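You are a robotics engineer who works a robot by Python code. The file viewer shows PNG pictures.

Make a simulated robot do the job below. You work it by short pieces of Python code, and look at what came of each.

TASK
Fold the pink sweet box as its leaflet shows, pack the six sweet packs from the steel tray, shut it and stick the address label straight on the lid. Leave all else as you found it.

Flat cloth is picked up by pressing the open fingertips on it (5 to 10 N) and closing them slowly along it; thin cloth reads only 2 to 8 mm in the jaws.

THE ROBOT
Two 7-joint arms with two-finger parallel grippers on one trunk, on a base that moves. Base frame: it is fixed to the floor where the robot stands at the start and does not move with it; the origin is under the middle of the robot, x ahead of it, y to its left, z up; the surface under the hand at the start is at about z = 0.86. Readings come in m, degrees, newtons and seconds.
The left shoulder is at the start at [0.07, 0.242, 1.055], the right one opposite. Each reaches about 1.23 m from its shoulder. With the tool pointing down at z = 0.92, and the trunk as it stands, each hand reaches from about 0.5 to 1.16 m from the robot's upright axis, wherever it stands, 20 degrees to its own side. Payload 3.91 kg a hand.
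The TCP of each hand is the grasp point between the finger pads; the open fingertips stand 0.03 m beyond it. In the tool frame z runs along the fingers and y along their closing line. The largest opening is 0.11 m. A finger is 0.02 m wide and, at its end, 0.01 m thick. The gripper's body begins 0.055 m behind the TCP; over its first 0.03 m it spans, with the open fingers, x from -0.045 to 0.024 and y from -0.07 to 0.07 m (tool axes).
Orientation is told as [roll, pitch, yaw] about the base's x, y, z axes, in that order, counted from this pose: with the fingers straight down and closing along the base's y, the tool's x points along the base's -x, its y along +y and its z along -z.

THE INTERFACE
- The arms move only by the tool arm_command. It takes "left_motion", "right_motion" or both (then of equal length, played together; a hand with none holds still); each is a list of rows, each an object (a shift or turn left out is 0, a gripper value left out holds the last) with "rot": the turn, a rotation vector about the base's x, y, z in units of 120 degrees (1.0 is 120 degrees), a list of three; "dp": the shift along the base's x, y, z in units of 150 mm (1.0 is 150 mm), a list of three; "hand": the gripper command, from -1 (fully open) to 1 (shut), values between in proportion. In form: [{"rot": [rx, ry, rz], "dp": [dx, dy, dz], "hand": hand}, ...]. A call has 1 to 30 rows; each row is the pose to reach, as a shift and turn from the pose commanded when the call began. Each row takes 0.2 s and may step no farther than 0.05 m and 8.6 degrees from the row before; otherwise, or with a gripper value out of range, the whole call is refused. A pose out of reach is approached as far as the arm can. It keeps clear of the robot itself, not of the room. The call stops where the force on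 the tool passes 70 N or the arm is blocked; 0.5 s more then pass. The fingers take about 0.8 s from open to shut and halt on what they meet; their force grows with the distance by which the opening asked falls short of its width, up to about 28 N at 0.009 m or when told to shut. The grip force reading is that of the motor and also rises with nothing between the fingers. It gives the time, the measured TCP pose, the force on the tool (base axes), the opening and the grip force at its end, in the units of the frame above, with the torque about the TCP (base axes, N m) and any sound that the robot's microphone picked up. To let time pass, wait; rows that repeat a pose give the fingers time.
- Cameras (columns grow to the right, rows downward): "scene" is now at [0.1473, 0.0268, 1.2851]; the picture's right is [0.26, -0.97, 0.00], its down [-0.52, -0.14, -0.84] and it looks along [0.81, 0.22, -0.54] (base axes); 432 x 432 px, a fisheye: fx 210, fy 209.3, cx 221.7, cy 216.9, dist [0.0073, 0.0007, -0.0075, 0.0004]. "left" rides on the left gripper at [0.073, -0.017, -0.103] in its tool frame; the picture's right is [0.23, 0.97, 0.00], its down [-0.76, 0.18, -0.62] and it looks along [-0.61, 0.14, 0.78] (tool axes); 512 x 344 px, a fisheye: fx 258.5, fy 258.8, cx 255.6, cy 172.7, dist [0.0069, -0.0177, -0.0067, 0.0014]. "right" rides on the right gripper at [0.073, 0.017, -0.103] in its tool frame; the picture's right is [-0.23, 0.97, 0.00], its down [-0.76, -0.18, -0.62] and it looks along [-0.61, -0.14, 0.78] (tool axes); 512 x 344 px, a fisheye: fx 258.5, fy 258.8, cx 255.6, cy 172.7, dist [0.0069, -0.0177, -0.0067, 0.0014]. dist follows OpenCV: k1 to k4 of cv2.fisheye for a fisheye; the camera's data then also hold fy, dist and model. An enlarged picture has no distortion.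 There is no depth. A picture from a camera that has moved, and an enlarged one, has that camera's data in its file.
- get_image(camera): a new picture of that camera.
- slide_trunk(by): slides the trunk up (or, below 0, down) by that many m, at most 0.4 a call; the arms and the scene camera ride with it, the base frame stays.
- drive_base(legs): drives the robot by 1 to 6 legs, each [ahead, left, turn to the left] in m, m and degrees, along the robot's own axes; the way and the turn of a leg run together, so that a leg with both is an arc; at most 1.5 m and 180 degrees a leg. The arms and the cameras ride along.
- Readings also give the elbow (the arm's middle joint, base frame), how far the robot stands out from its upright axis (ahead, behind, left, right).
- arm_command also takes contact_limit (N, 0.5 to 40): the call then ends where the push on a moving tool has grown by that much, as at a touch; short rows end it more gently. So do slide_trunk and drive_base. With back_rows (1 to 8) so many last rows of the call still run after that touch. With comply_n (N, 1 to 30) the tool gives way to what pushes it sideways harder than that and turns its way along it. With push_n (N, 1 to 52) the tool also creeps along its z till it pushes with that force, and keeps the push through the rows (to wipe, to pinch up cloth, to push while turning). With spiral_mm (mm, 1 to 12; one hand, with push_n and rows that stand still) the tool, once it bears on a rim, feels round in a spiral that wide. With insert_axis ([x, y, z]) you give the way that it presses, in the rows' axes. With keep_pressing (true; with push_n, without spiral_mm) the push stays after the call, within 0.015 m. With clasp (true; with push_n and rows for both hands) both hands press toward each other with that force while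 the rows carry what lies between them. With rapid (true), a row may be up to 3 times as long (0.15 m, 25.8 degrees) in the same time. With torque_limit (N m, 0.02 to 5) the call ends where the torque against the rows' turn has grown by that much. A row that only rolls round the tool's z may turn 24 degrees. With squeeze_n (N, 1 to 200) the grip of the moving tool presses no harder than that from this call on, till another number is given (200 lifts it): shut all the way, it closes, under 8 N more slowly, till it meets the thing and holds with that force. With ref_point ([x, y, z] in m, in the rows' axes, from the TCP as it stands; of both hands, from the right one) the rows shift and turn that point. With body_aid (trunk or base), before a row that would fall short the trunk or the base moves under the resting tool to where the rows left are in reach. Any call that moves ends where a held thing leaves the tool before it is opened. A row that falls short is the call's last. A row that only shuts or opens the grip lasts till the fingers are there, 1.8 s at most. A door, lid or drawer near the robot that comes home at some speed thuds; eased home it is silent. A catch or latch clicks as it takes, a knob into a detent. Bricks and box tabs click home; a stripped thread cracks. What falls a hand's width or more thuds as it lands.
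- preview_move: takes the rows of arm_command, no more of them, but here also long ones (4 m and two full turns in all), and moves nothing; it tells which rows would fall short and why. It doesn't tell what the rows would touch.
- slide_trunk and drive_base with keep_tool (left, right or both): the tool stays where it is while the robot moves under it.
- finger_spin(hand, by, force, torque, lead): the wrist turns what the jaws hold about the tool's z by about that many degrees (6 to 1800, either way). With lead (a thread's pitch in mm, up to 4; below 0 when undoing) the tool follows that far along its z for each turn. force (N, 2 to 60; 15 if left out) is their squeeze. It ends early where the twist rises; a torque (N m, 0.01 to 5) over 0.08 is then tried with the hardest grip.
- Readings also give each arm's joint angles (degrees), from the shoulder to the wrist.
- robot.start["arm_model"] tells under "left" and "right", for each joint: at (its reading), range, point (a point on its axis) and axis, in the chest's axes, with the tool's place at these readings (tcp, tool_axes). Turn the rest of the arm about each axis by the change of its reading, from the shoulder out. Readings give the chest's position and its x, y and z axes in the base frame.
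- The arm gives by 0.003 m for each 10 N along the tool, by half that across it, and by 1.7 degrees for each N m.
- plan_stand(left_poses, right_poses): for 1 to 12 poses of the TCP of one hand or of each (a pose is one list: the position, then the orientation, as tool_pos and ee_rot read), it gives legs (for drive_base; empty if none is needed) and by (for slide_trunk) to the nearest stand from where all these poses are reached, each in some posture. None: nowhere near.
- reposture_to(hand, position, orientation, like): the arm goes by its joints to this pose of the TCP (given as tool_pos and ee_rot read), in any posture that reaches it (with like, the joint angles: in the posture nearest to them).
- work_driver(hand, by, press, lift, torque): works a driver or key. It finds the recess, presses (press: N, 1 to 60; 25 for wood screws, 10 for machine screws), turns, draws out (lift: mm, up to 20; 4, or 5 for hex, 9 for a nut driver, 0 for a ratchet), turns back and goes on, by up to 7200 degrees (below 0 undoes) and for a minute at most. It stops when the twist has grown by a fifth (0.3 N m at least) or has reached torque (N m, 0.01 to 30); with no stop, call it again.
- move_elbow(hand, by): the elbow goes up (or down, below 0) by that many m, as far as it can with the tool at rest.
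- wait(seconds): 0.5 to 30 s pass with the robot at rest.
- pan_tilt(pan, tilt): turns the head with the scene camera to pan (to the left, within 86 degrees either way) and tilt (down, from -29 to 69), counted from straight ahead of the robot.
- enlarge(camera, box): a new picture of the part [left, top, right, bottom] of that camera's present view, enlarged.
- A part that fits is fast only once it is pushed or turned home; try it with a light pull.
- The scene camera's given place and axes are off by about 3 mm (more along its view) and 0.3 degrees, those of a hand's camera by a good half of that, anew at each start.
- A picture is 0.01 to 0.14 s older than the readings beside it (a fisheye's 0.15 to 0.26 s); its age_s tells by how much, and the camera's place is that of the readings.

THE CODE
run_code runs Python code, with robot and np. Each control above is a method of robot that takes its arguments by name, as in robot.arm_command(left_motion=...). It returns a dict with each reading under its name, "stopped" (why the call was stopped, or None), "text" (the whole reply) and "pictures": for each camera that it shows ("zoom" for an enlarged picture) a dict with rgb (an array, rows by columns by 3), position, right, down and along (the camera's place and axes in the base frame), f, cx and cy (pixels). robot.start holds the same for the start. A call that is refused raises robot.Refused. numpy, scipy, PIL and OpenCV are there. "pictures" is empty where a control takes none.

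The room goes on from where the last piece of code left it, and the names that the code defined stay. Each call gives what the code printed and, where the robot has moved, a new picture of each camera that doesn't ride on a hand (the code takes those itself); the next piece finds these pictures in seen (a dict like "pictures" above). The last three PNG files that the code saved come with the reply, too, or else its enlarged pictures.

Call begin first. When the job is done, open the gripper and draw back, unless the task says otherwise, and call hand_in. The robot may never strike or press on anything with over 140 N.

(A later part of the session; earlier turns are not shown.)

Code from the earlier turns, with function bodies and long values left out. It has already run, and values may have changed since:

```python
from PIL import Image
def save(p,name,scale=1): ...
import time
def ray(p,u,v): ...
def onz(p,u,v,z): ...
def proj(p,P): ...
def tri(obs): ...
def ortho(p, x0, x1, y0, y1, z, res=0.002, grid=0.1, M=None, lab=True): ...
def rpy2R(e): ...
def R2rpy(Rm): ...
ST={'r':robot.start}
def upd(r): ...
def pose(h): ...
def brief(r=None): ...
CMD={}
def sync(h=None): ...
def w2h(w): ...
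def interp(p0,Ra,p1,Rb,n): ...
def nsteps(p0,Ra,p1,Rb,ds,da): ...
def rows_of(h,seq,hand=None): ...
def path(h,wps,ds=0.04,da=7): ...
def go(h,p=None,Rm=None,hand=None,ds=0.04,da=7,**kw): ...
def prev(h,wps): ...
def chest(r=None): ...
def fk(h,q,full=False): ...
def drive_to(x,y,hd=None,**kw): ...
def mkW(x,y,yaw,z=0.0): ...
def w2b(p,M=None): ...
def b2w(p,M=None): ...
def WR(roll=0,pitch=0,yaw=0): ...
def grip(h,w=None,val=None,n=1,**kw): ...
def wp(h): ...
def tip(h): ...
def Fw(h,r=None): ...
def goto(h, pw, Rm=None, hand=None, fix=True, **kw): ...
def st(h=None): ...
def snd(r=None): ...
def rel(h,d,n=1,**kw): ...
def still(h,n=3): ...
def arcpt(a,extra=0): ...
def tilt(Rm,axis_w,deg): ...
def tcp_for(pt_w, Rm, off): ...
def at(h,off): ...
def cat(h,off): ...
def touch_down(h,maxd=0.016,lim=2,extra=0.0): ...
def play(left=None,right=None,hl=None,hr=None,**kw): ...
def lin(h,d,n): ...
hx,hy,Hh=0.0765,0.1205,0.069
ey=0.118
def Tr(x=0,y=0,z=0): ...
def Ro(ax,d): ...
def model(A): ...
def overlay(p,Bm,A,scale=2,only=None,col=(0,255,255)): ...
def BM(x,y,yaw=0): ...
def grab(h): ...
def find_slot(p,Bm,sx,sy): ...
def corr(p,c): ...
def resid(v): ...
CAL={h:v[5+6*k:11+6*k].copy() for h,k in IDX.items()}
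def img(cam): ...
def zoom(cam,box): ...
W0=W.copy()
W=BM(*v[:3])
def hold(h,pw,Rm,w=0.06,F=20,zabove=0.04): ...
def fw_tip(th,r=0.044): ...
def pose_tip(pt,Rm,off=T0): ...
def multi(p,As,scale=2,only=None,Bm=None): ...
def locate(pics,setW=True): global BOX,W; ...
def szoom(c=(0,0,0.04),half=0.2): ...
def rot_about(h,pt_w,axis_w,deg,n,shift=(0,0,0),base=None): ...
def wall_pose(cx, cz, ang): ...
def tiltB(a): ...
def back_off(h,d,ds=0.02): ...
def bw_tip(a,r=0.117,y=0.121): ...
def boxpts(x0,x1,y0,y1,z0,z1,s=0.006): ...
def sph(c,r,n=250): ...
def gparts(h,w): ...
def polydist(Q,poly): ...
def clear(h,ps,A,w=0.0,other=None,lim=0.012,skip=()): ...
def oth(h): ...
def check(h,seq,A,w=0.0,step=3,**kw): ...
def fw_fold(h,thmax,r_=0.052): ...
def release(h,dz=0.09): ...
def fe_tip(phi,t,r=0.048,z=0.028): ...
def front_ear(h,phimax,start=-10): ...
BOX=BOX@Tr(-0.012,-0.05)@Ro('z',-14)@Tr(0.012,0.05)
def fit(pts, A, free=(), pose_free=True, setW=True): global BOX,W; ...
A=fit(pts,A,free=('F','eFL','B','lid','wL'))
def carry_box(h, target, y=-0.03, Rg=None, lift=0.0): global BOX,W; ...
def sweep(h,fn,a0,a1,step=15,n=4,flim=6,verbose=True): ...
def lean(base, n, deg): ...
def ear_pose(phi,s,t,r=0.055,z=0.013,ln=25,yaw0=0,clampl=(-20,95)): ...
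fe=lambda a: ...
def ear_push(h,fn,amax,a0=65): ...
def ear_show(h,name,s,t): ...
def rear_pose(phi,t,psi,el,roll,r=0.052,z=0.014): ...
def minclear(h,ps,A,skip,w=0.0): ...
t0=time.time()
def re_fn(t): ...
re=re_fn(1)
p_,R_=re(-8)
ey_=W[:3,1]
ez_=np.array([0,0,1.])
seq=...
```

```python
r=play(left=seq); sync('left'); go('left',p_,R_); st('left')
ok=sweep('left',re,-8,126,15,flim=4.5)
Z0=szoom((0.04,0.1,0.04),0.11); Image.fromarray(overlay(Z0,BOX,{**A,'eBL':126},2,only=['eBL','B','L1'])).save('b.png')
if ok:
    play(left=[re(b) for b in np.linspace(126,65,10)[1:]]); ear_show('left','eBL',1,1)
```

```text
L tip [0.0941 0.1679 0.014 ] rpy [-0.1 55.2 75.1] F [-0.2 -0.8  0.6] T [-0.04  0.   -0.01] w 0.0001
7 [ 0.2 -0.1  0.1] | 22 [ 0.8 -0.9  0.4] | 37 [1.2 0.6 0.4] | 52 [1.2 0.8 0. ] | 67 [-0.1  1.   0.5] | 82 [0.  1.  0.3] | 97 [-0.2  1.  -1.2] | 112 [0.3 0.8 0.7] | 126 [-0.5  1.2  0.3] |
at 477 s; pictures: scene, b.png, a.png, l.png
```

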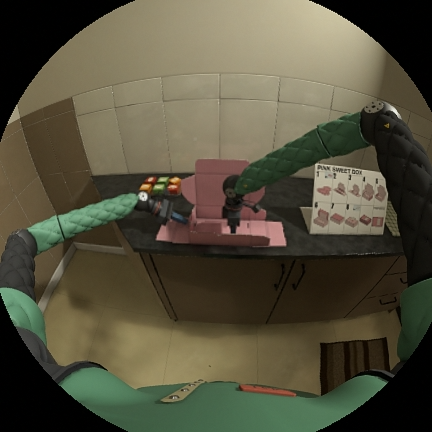

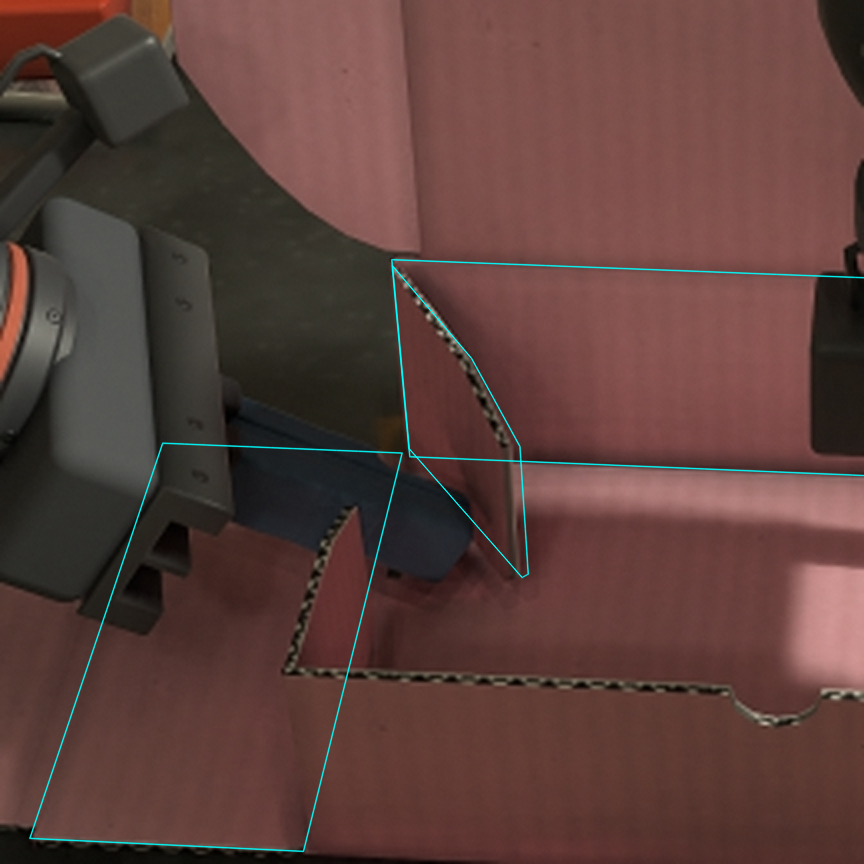

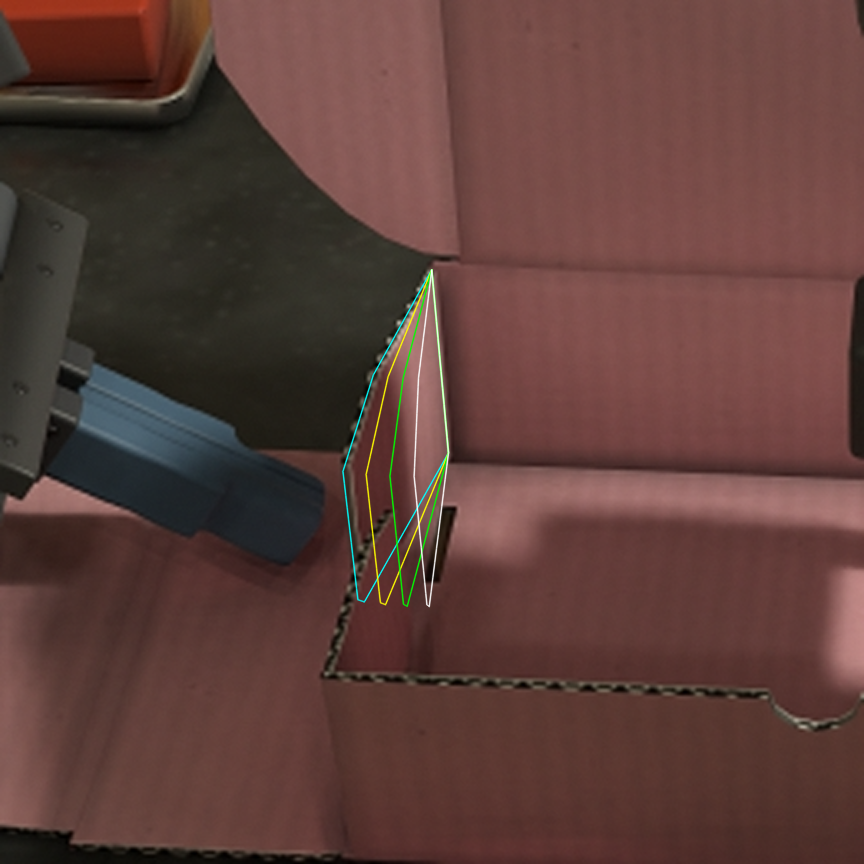

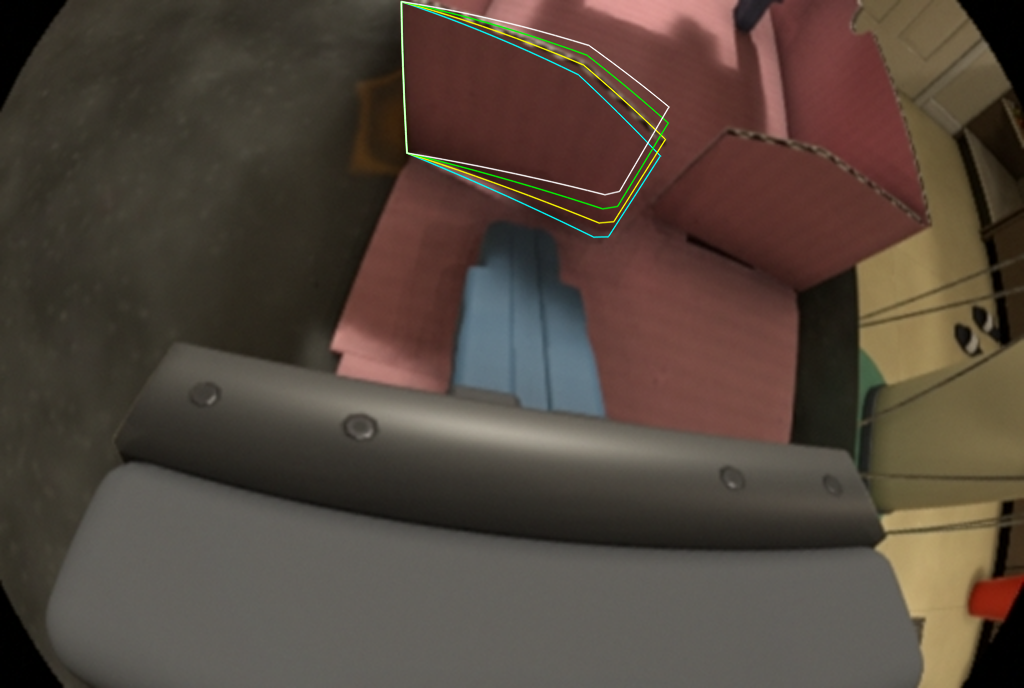

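```python
ear_push('left',re,136); ear_show('left','eBL',1,1)
```

```text
[-0.   1.3  0.3]
at 483 s; pictures: scene, a.png, l.png
```

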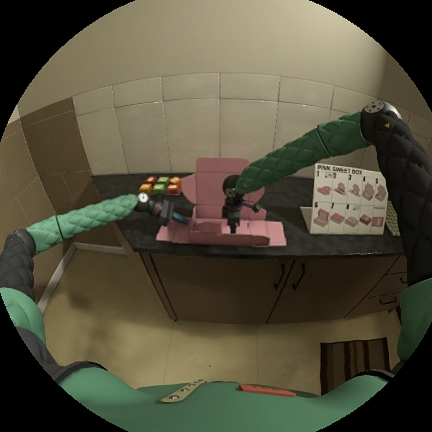

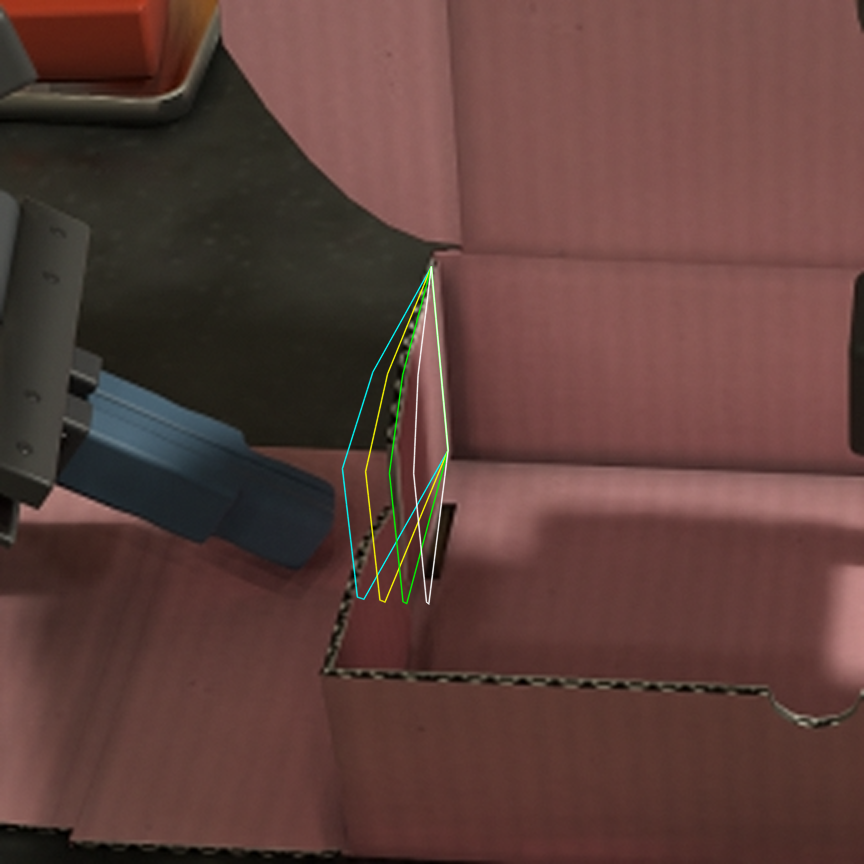

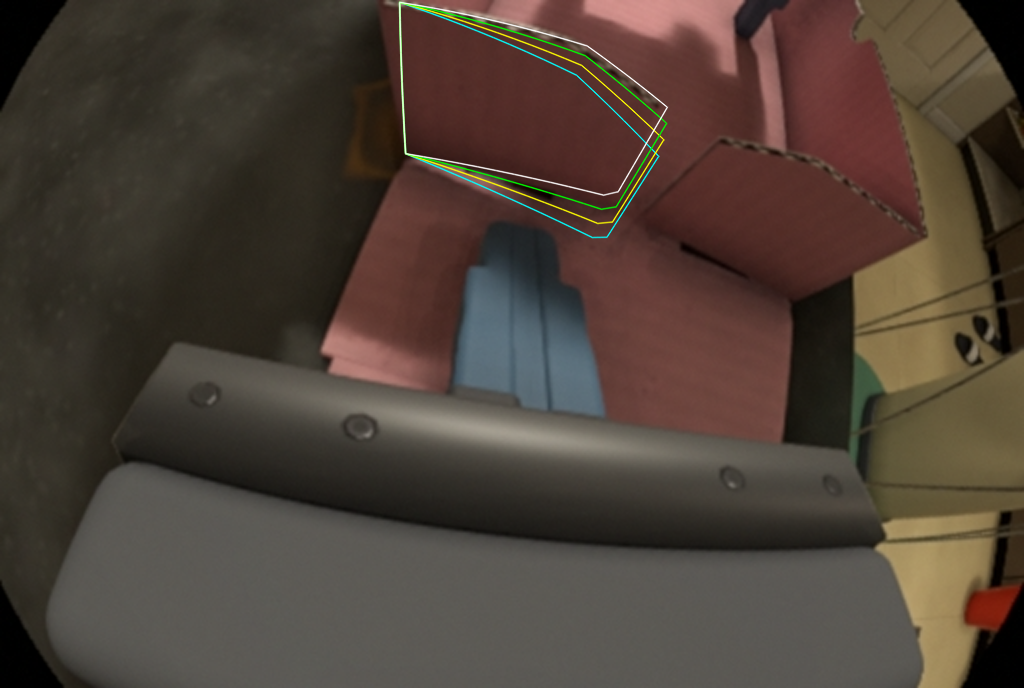

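```python
A.update(eBL=91)
sync('left'); play(left=path('left',[(CMD['left'][0]+W[:3,1]*0.04+ez_*0.03,None),(w2b([-0.04,0.27,0.16]),WR(0,0,-20))]))
S0=corr(robot.start['pictures']['scene'],CAL['scene']); Sn=img('scene')
Zl=zoom('scene',[295,150,395,250]); save(Zl,'z.png',2)
print(b2w(tri([(S0,125,151.5),(Sn,314,163)])[0],W0),b2w(tri([(S0,119,238.5),(Sn,312,232)])[0],W0),b2w(tri([(S0,248,151.5),(Sn,391,169)])[0],W0))
L=img('left'); Z=szoom((0.0,0.0,0.08),0.27); locate([L,Z]); Image.fromarray(overlay(Z,BOX,A,2.5)).save('a.png'); Image.fromarray(overlay(L,BOX,A,2)).save('l.png')
```

```text
[ 0.10497035 -0.37813718  0.26631621] [-0.05508456 -0.3874269   0.01343928] [ 0.10272043 -0.80477217  0.27944749]
locate n 2 shift [-0.1  0.3] yaw 0.15 res [0.  0.1 0.  0.1]
box in W0 [-0.0474  0.001   0.    ] yaw -0.2
at 487 s; pictures: scene, z.png, a.png, l.png
```

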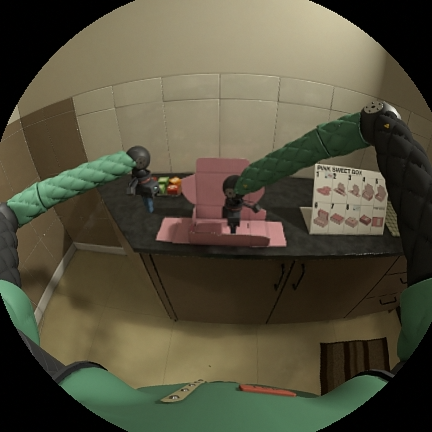

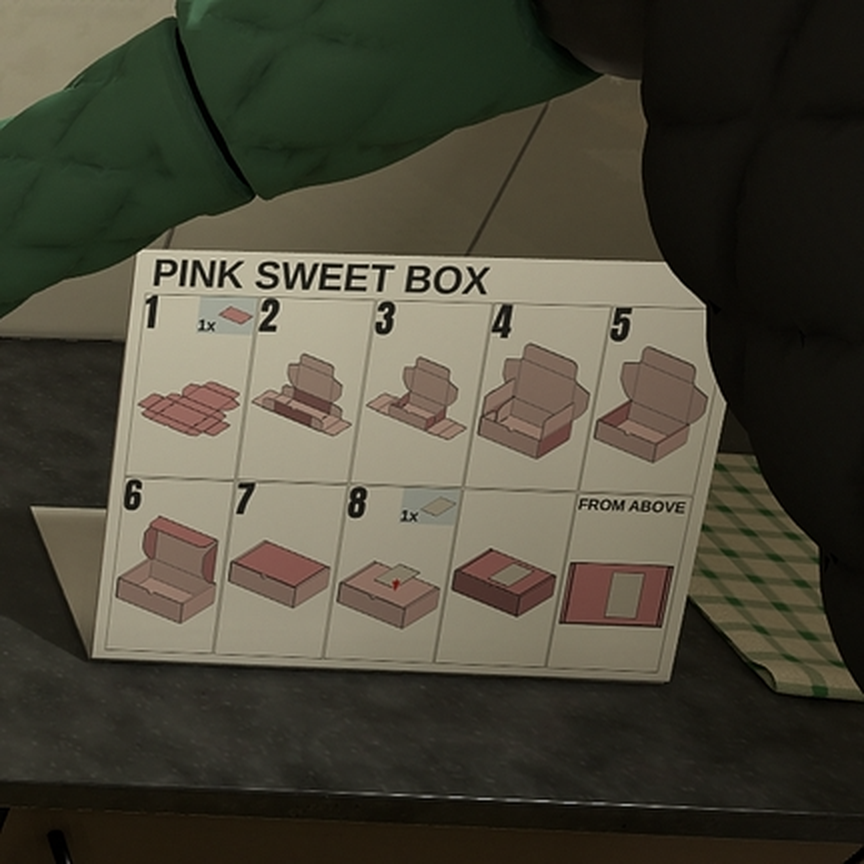

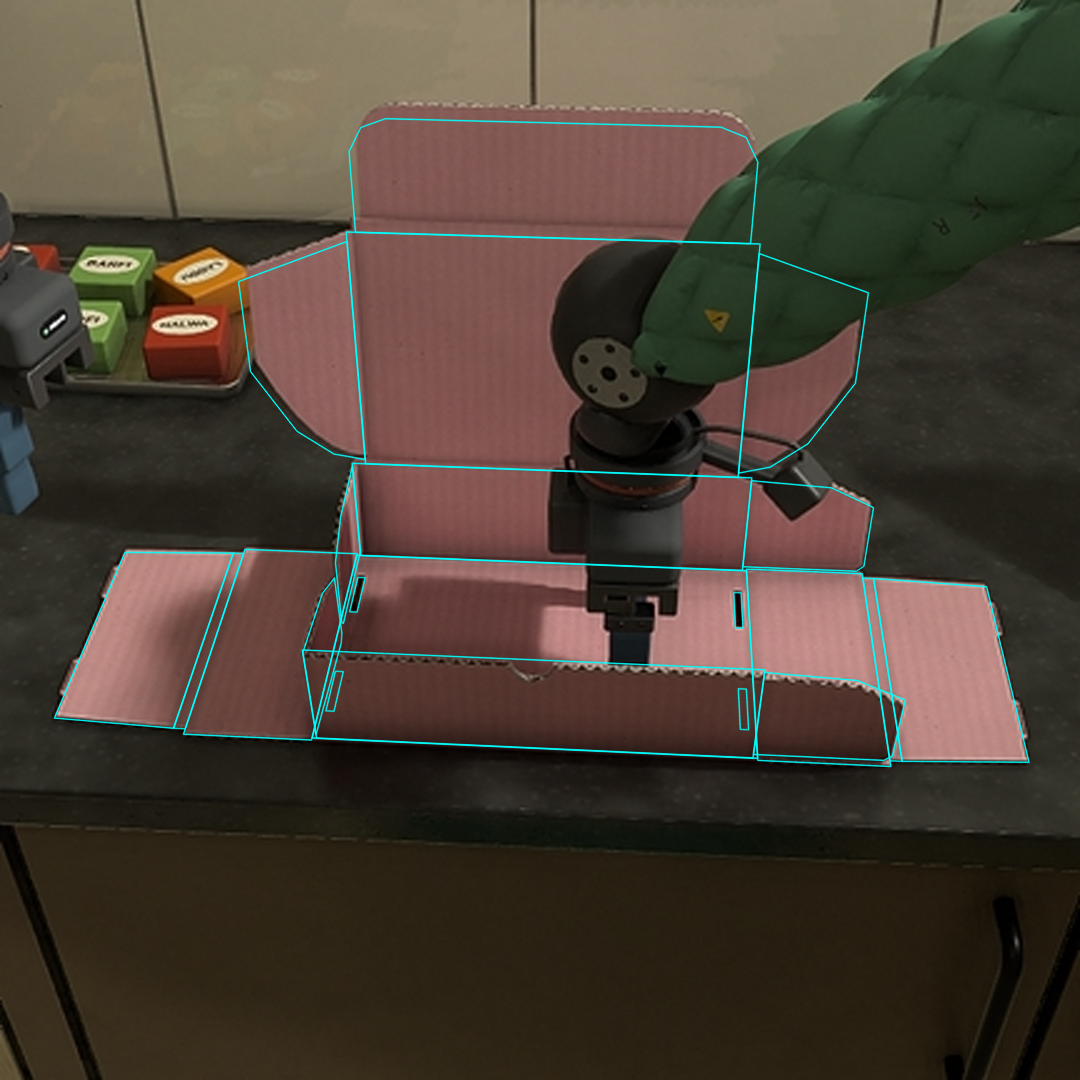

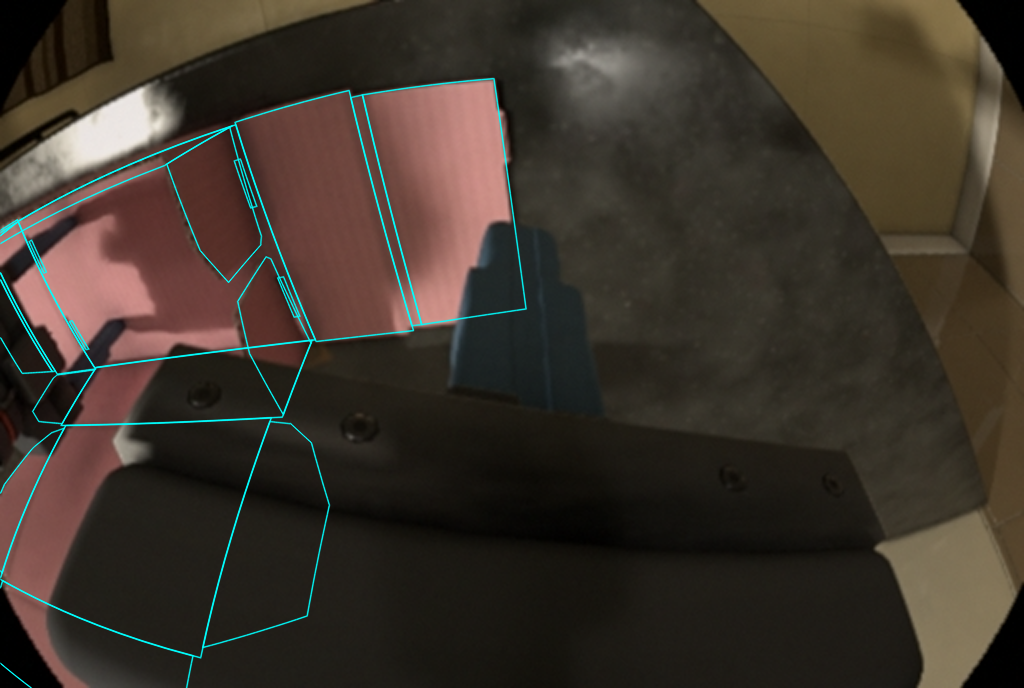

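```python
A.update(F=86.5,B=83)
release('right',0.11)
r=play(right=path('right',[(w2b([-0.08,-0.18,0.2]),WR(0,0,180)),(w2b([-0.10,-0.22,0.2]),WR(0,0,-90))],da=8),hr=1.0)
carry_box('left',W0@Tr(-0.047,0.07)@Ro('z',-10),y=0.03,Rg=WR(0,0,-90))
L=img('left'); Z=szoom((0.0,0.0,0.08),0.27); locate([L,Z])
RYm=WR(0,0,-90)
goto('left',[-0.008,0.05,0.135],RYm,hand=w2h(0.08),fix=False)
hold('left',[-0.008,0.05],RYm,0.08,25); brief()
Image.fromarray(overlay(Z,BOX,A,2)).save('a.png'); Image.fromarray(overlay(L,BOX,A,2)).save('l.png')
LEAF=np.array([[x_*0.165-0.06,y_,x_*0.27] for x_ in np.linspace(0,1,20) for y_ in np.linspace(-0.81,-0.378,25)])
def fore(h):
    p,Rm=pose(h); wr=b2w(p-Rm[:,2]*0.19,W0); el=b2w(ST['r'][h+'_elbow'],W0); e=el-wr
    t=np.clip((LEAF-wr)@e/(e@e),0,1); return round(np.linalg.norm(LEAF-wr-t[:,None]*e,axis=1).min()-0.055,3)
print(fore('right'))
re=lambda a: rear_pose(a,-1,float(np.interp(a,[0,90],[-10,15])),float(np.interp(a,[0,90],[40,35])),90)
p_,R_=re(-8); ey_=-W[:3,1]
sync('right')
seq=path('right',[(p_+ey_*0.03+ez_*0.06-W[:3,0]*0.08,R_),(p_+ey_*0.045+ez_*0.02-W[:3,0]*0.03,R_),(p_+ey_*0.04+ez_*0.005,R_),(p_+ez_*0.003,R_)],ds=0.025)
check('right',seq,A,lim=0.01)
print(prev('right',[seq[len(seq)//2],seq[-1],re(40),re(90),re(134)]))
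check('right',[re(a) for a in range(0,135,22)],lambda i:{**A,'eBR':22*i},step=1,skip=('eBR','base','R1'),lim=0.005)
```

```text
L tip [-0.0779  0.029   0.0246] rpy [  3.4  -0.1 -89.9] F [-0.4 -1.1 -0.1] T [-0.07 -0.01  0.01] w 0.0028
L tip [-0.0703  0.1129  0.0261] rpy [  3.3   0.  -99.3] F [-0.6 -0.1 -0.5] T [ 0.09 -0.   -0.05] w 0.0028
locate n 2 shift [0.9 1.5] yaw 0.45 res [0.  0.1 0.  0.1]
box in W0 [-0.0459  0.0713  0.    ] yaw -9.55
STOP: stopped in row 7 (left hand): the force on the tool changed by as much as w
L pos [0.5078 1.014  0.8935] rot [  0.1  -0.3 -91.9] F [-5.6 -0.4 26.5] w 0.0798 g 0.1 J [ 79  42 -93 100  80 -81 -40] elb [0.16 1.38 1.17]
R pos [0.4454 0.6623 1.0613] rot [  0.3  -0.2 -82.9] F [0.1 0.1 0.1] w 0.0 g 20.8 J [ 114   45 -119  119  -81   72  -21] elb [0.28 0.21 1.4 ]
base [-0.2401, 0.7432, 7.4] chest [-0.234  0.746  1.257] stopped None clock 513.2
0.268
 row 14 [('f+', 'table', 9), ('f-', 'table', 9), ('f-', 'eBR', 1)]
every row is in reach
at 513 s; pictures: scene, a.png, l.png
```

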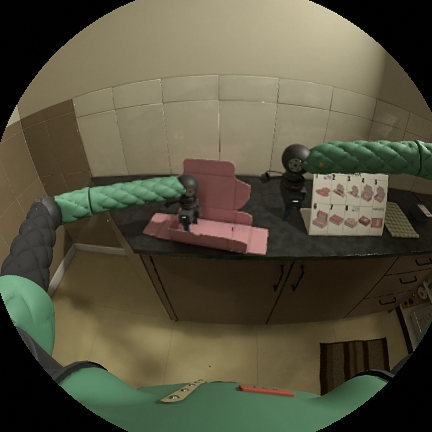

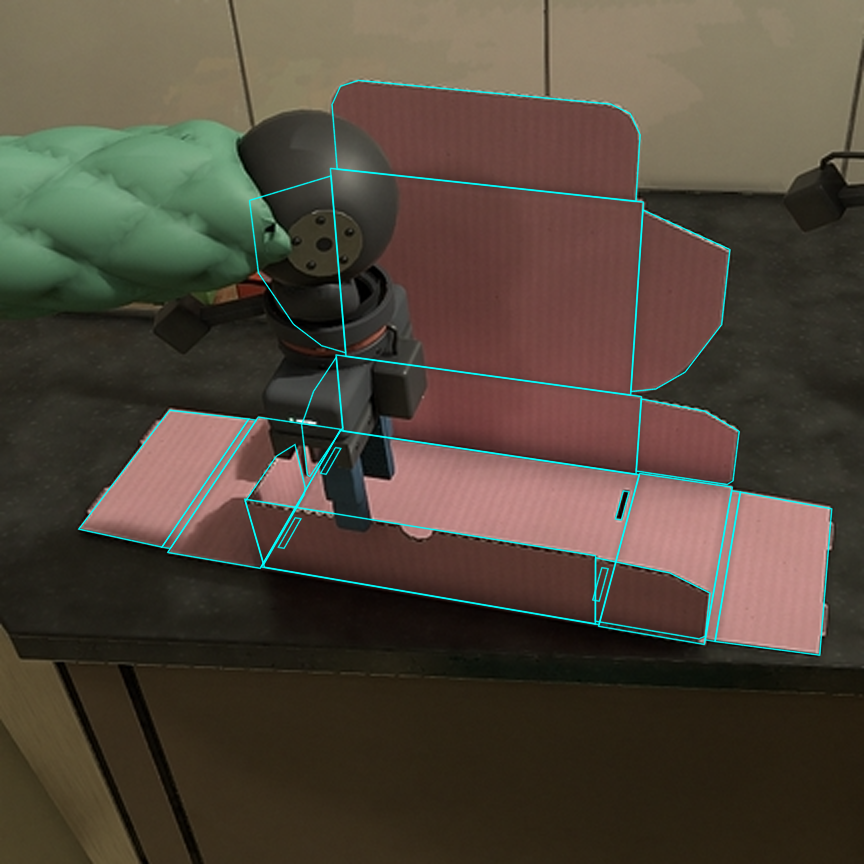

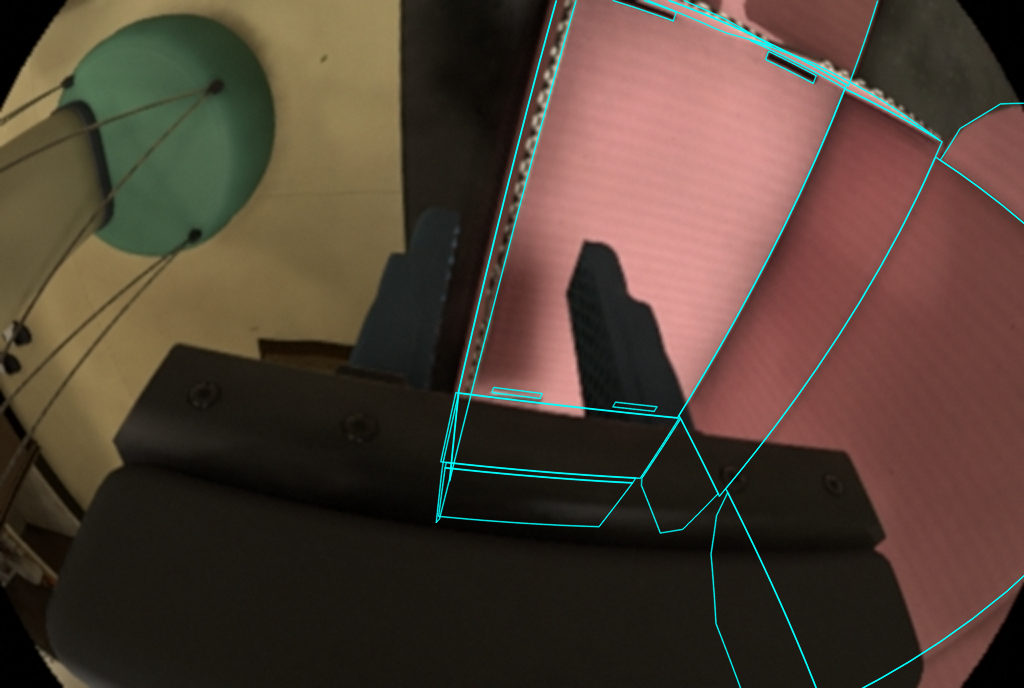

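```python
p_,R_=re(-16)
seq=path('right',[(p_+ey_*0.03+ez_*0.06-W[:3,0]*0.08,R_)],ds=0.025); play(right=seq); print(fore('right'))
seq=path('right',[(p_+ey_*0.04+ez_*0.02-W[:3,0]*0.035,R_)],ds=0.025); play(right=seq); print(fore('right'))
if fore('right')>0.05:
    seq=path('right',[(p_+ey_*0.04+ez_*0.005,R_),(p_+ez_*0.003,R_)],ds=0.02); play(right=seq); print(fore('right'))
    sync('right'); go('right',p_,R_); st('right')
    ok=sweep('right',re,-16,130,21,flim=4.5)
    Z0=szoom((0.04,-0.1,0.04),0.11); Image.fromarray(overlay(Z0,BOX,{**A,'eBR':130},2,only=['eBR','B','R1'])).save('b.png')
    if ok:
        play(right=[re(b) for b in np.linspace(130,65,10)[1:]]); ear_show('right','eBR',1,-1)
```

```text
0.082
0.029
at 517 s; pictures: scene
```

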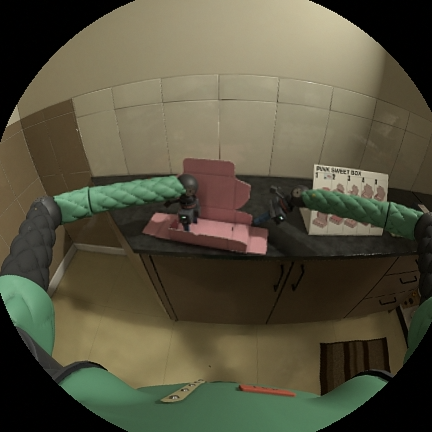

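```python
brief()
r=upd(robot.move_elbow(hand='right',by=0.15)); sync('right'); print(fore('right'),r['right_elbow'])
re=lambda a: rear_pose(a,-1,float(np.interp(a,[0,90],[-3,15])),float(np.interp(a,[0,90],[44,35])),90,r=0.057 if a<0 else float(np.interp(a,[0,60],[0.057,0.052])))
p_,R_=re(-16)
seq=path('right',[(p_+ey_*0.03+ez_*0.02-W[:3,0]*0.03,R_),(p_+ey_*0.028+ez_*0.005,R_),(p_+ez_*0.003,R_)],ds=0.02)
check('right',seq,A,lim=0.008,step=1)
check('right',[re(a) for a in range(0,135,22)],lambda i:{**A,'eBR':22*i},step=1,skip=('eBR','base','R1'),lim=0.005)
play(right=seq[:2]); print(fore('right'),ST['r']['right_elbow'])
```

```text
L pos [0.5079 1.014  0.8935] rot [  0.1  -0.3 -91.9] F [-6.  -0.1 25.4] w 0.0798 g 0.0 J [ 79  42 -93 101  80 -81 -40] elb [0.17 1.38 1.17]
R pos [0.5703 0.7325 0.9122] rot [ -0.1  50.1 -82.1] F [ 0.4 -0.4  0.6] w 0.0 g 20.8 J [ 79  46 -98  95 -52  43 -66] elb [0.3  0.2  1.17]
base [-0.2401, 0.7432, 7.4] chest [-0.232  0.745  1.254] stopped None clock 517.3
0.03 [0.3042, 0.2112, 1.217]
 row 0 [('f+', 'eBR', 5)]
 row 1 [('f+', 'eBR', 2)]
 row 2 [('f+', 'eBR', 7), ('f-', 'eBR', 1)]
 row 5 [('f-', 'eBR', 7)]
 row 5 [('f-', 'eBR', 7)]
0.051 [0.3158, 0.2211, 1.2483]
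at 520 s; pictures: scene
```

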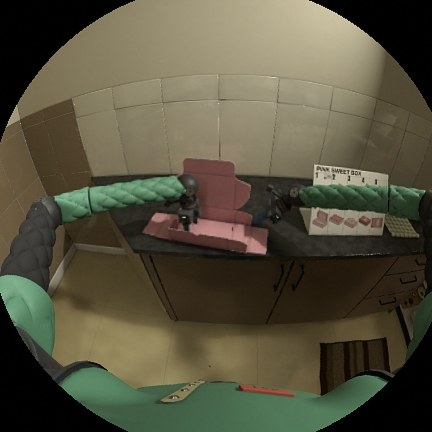

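```python
seq=path('right',[(CMD['right'][0]+ey_*0.008,R_),(p_+ey_*0.034+ez_*0.005,R_)],ds=0.01); play(right=seq); print(fore('right'))
go('right',p_+ez_*0.003,R_,ds=0.01); print(fore('right'))
sync('right'); go('right',p_,R_); st('right')
ok=sweep('right',re,-16,130,21,flim=4.5)
Z0=szoom((0.04,-0.1,0.04),0.11); Image.fromarray(overlay(Z0,BOX,{**A,'eBR':130},2,only=['eBR','B','R1'])).save('b.png')
if ok:
    play(right=[re(b) for b in np.linspace(130,65,10)[1:]]); ear_show('right','eBR',1,-1)
```

```text
0.025
0.045
R tip [ 0.1028 -0.1711  0.0147] rpy [ -0.5  45.9 -87.8] F [-0.1 -0.4 -0.6] T [-0.01 -0.01 -0.01] w 0.0
5 [ 1.2 -2.  -1. ] | 26 [ 0.6 -0.9  0.6] | 47 [ 0.8 -0.2  0.2] | 68 [ 0.9 -0.5  0.1] | 89 [ 1.  -0.9  0.6] | 110 [-0.7 -1.2  0.6] | 130 [-0.4 -1.4 -0.8] |
at 536 s; pictures: scene, b.png, a.png, l.png
```

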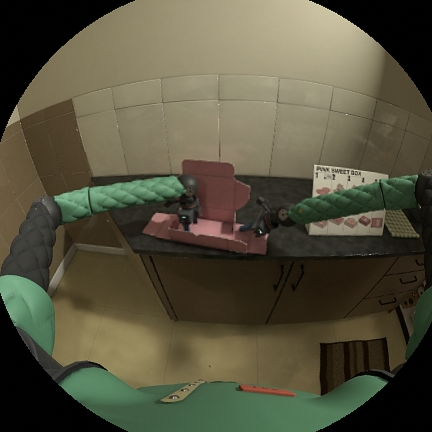

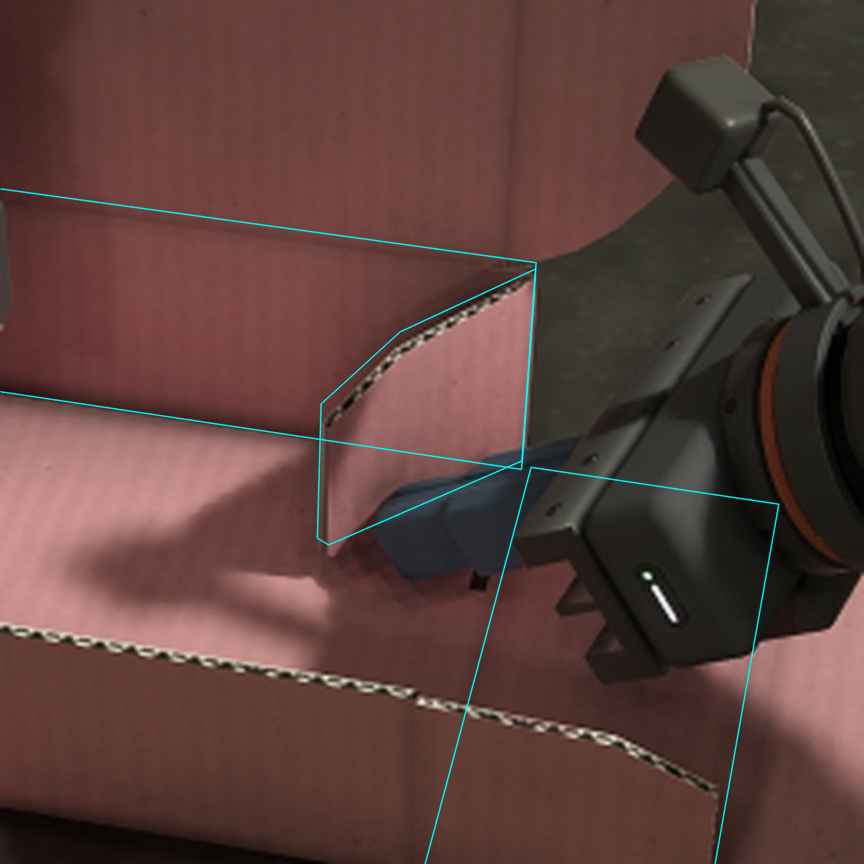

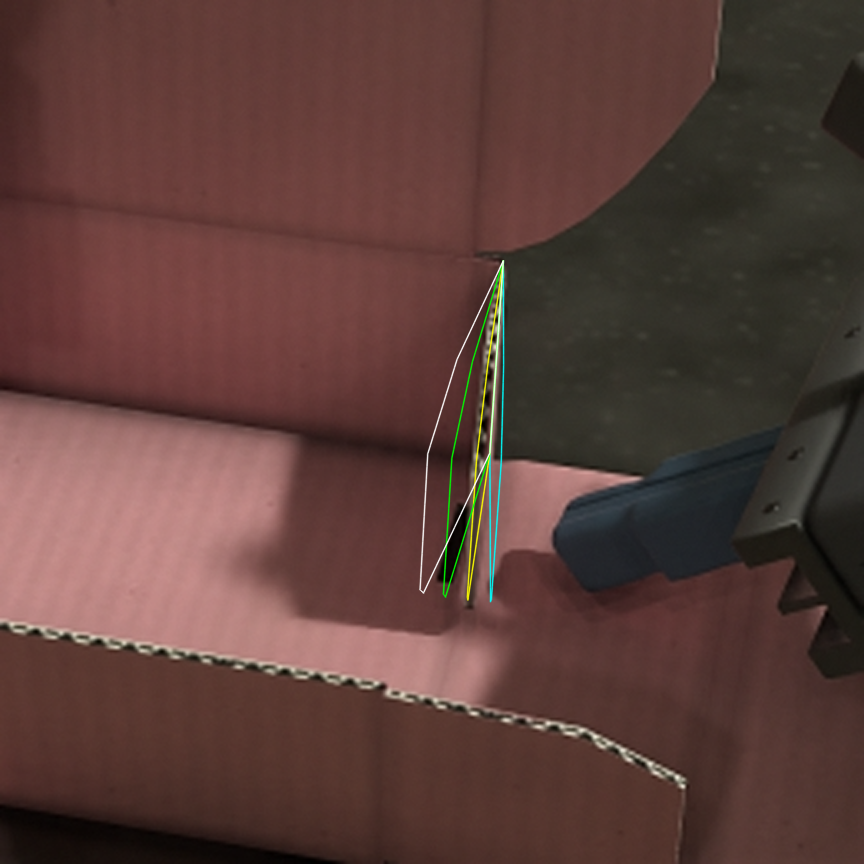

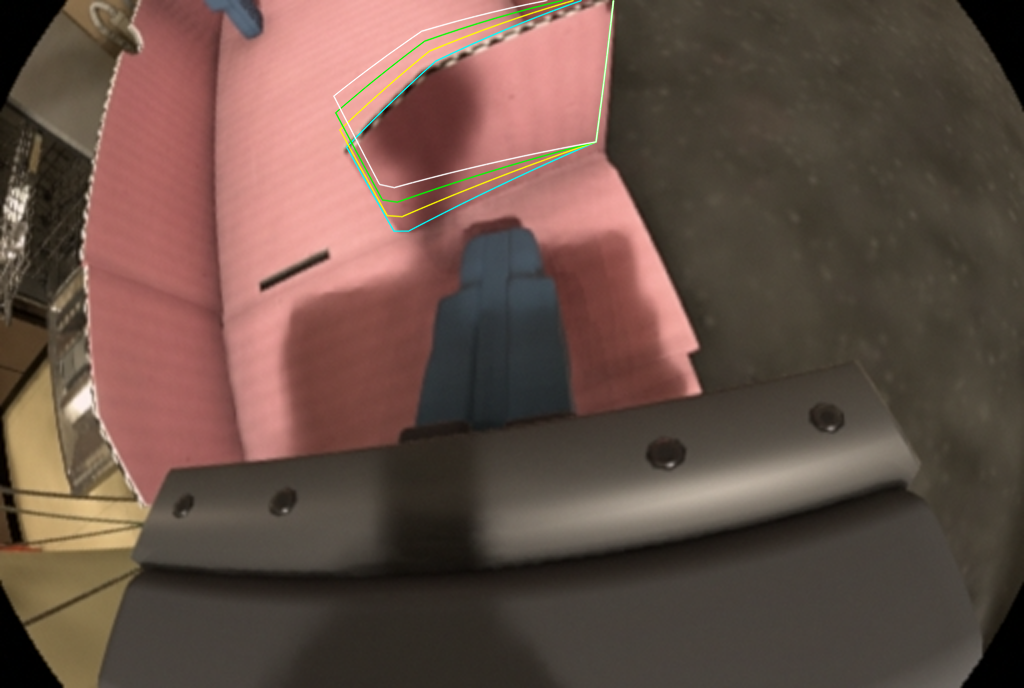

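```python
ear_push('right',re,138.5)
A.update(eBR=92)
fe=lambda a: ear_pose(a,-1,-1)
p_,R_=fe(-12); sync('right')
seq=path('right',[(CMD['right'][0]+ez_*0.085+ey_*0.02,None),(p_+ez_*0.085-W[:3,0]*0.01,R_),(p_+ez_*0.003,R_)],ds=0.03)
check('right',seq,A,lim=0.008,step=2)
check('right',[fe(a) for a in range(0,136,22)],lambda i:{**A,'eFR':22*i},step=1,skip=('eFR','base','R1'),lim=0.005)
print(prev('right',[seq[len(seq)//2],seq[-1],fe(40),fe(90),fe(134)]))
```

```text
[ 0.2 -0.4 -0.1]
every row is in reach
at 542 s; pictures: scene
```

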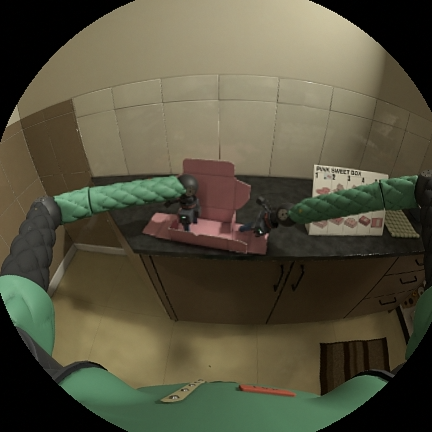

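```python
r=play(right=seq); sync('right'); go('right',p_,R_); st('right')
ok=sweep('right',fe,-12,132,21,flim=4.5)
if ok:
    play(right=[fe(b) for b in np.linspace(132,65,10)[1:]])
    As=[{**A,'eFR':a,'eBR':a} for a in (80,85,90,95)]
    Z=szoom((0,-0.11,0.04),0.10);L=img('right')
    Image.fromarray(multi(Z,As,2,['eFR','eBR'])).save('a.png'); Image.fromarray(multi(L,As,2,['eFR','eBR'])).save('l.png')
```

```text
R tip [-0.1009 -0.17    0.0123] rpy [ -5.5 -24.6   1.3] F [ 0.5  0.6 -0.5] T [-0.02  0.01 -0.02] w 0.0
9 [-0.6 -0.8 -0.7] | 30 [-0.2 -1.1  0.8] | 51 [ 0.  -1.1 -0.2] | 72 [-1.1 -0.3  0.3] | 93 [-1.  -0.9 -0.4] | 114 [ 1.1 -1.9  0.8] | 132 [ 0.8 -2.5  0.2] |
at 561 s; pictures: scene, a.png, l.png
```

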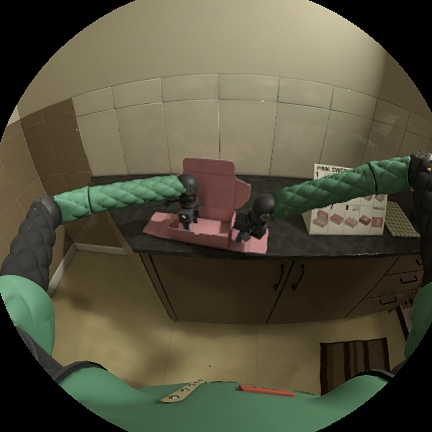

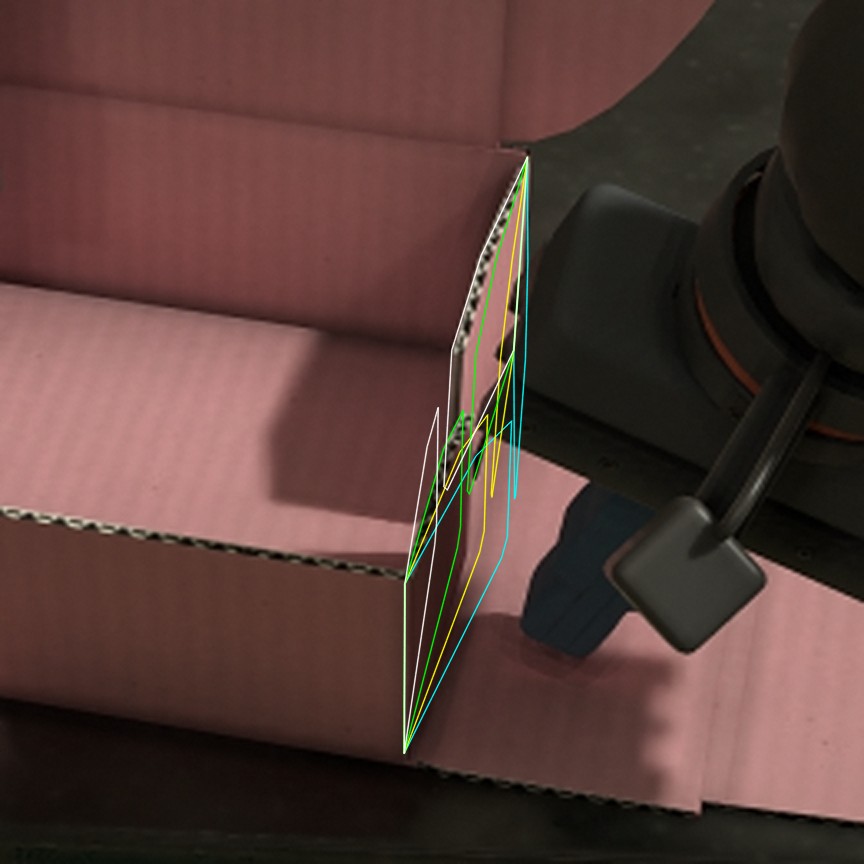

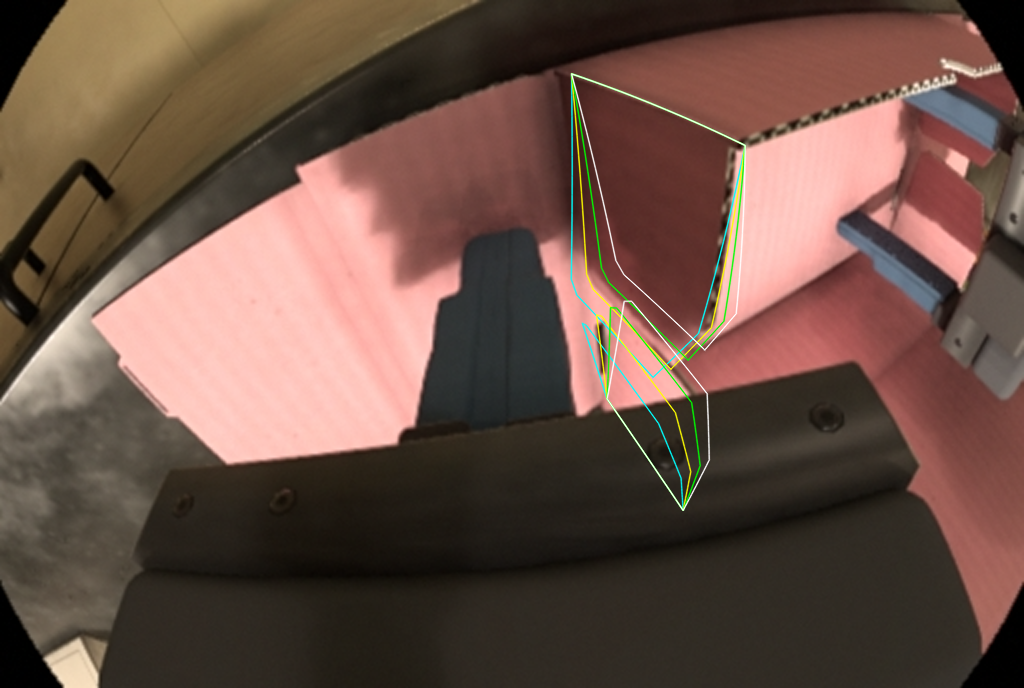

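```python
A.update(eFR=89,eBR=93)
sync('right'); play(right=path('right',[(CMD['right'][0]+ez_*0.07+ey_*0.02,None),(w2b([-0.13,-0.27,0.14]),WR(0,-20,0))]))
release('left',0.10)
carry_box('left',W0@Tr(-0.072,0.05)@Ro('z',-15),y=0.03,Rg=WR(0,0,-90))
L=img('left'); R=img('right'); Z=szoom((0.0,0.0,0.08),0.28); locate([L,R,Z])
RYm=WR(0,0,-90)
goto('left',[-0.005,0.065,0.135],RYm,hand=w2h(0.075),fix=False)
hold('left',[-0.005,0.065],RYm,0.075,28); brief()
Image.fromarray(overlay(Z,BOX,A,2.5)).save('a.png'); Image.fromarray(overlay(R,BOX,A,2)).save('r.png')
Image.fromarray(ortho(Z,-0.26,0.0,-0.3,0.1,0.0,res=0.0005,grid=0.02,M=W0)).save('b.png')
```

```text
L tip [-0.0797  0.0284  0.0261] rpy [  3.5   0.  -89.9] F [0.5 0.6 0.3] T [ 0.02 -0.04  0.02] w 0.0026
L tip [-0.099   0.0115  0.0257] rpy [  3.6   0.  -95.5] F [-0.3  0.8  0.6] T [-0.08  0.02  0.05] w 0.0026
locate n 2 shift [ 1.  -1.1] yaw -0.2 res [0. 0. 0. 0.]
box in W0 [-0.0713  0.0487  0.    ] yaw -15.2
STOP: stopped in row 8 (left hand): the force on the tool changed by as much as w
L pos [0.4897 1.0033 0.8918] rot [  0.    0.3 -97.8] F [-6.4  2.3 29.1] w 0.0755 g 0.2 J [ 78  42 -92 103  78 -82 -43] elb [0.17 1.38 1.17]
R pos [0.3697 0.6997 0.9983] rot [  0.1 -20.4  -2.2] F [1.  1.1 0.4] w 0.0 g 20.6 J [ 115   38 -128  134 -113   66  -71] elb [0.31 0.26 1.42]
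base [-0.2401, 0.7432, 7.4] chest [-0.234  0.745  1.254] stopped None clock 579.5
at 580 s; pictures: scene, a.png, r.png, b.png
```

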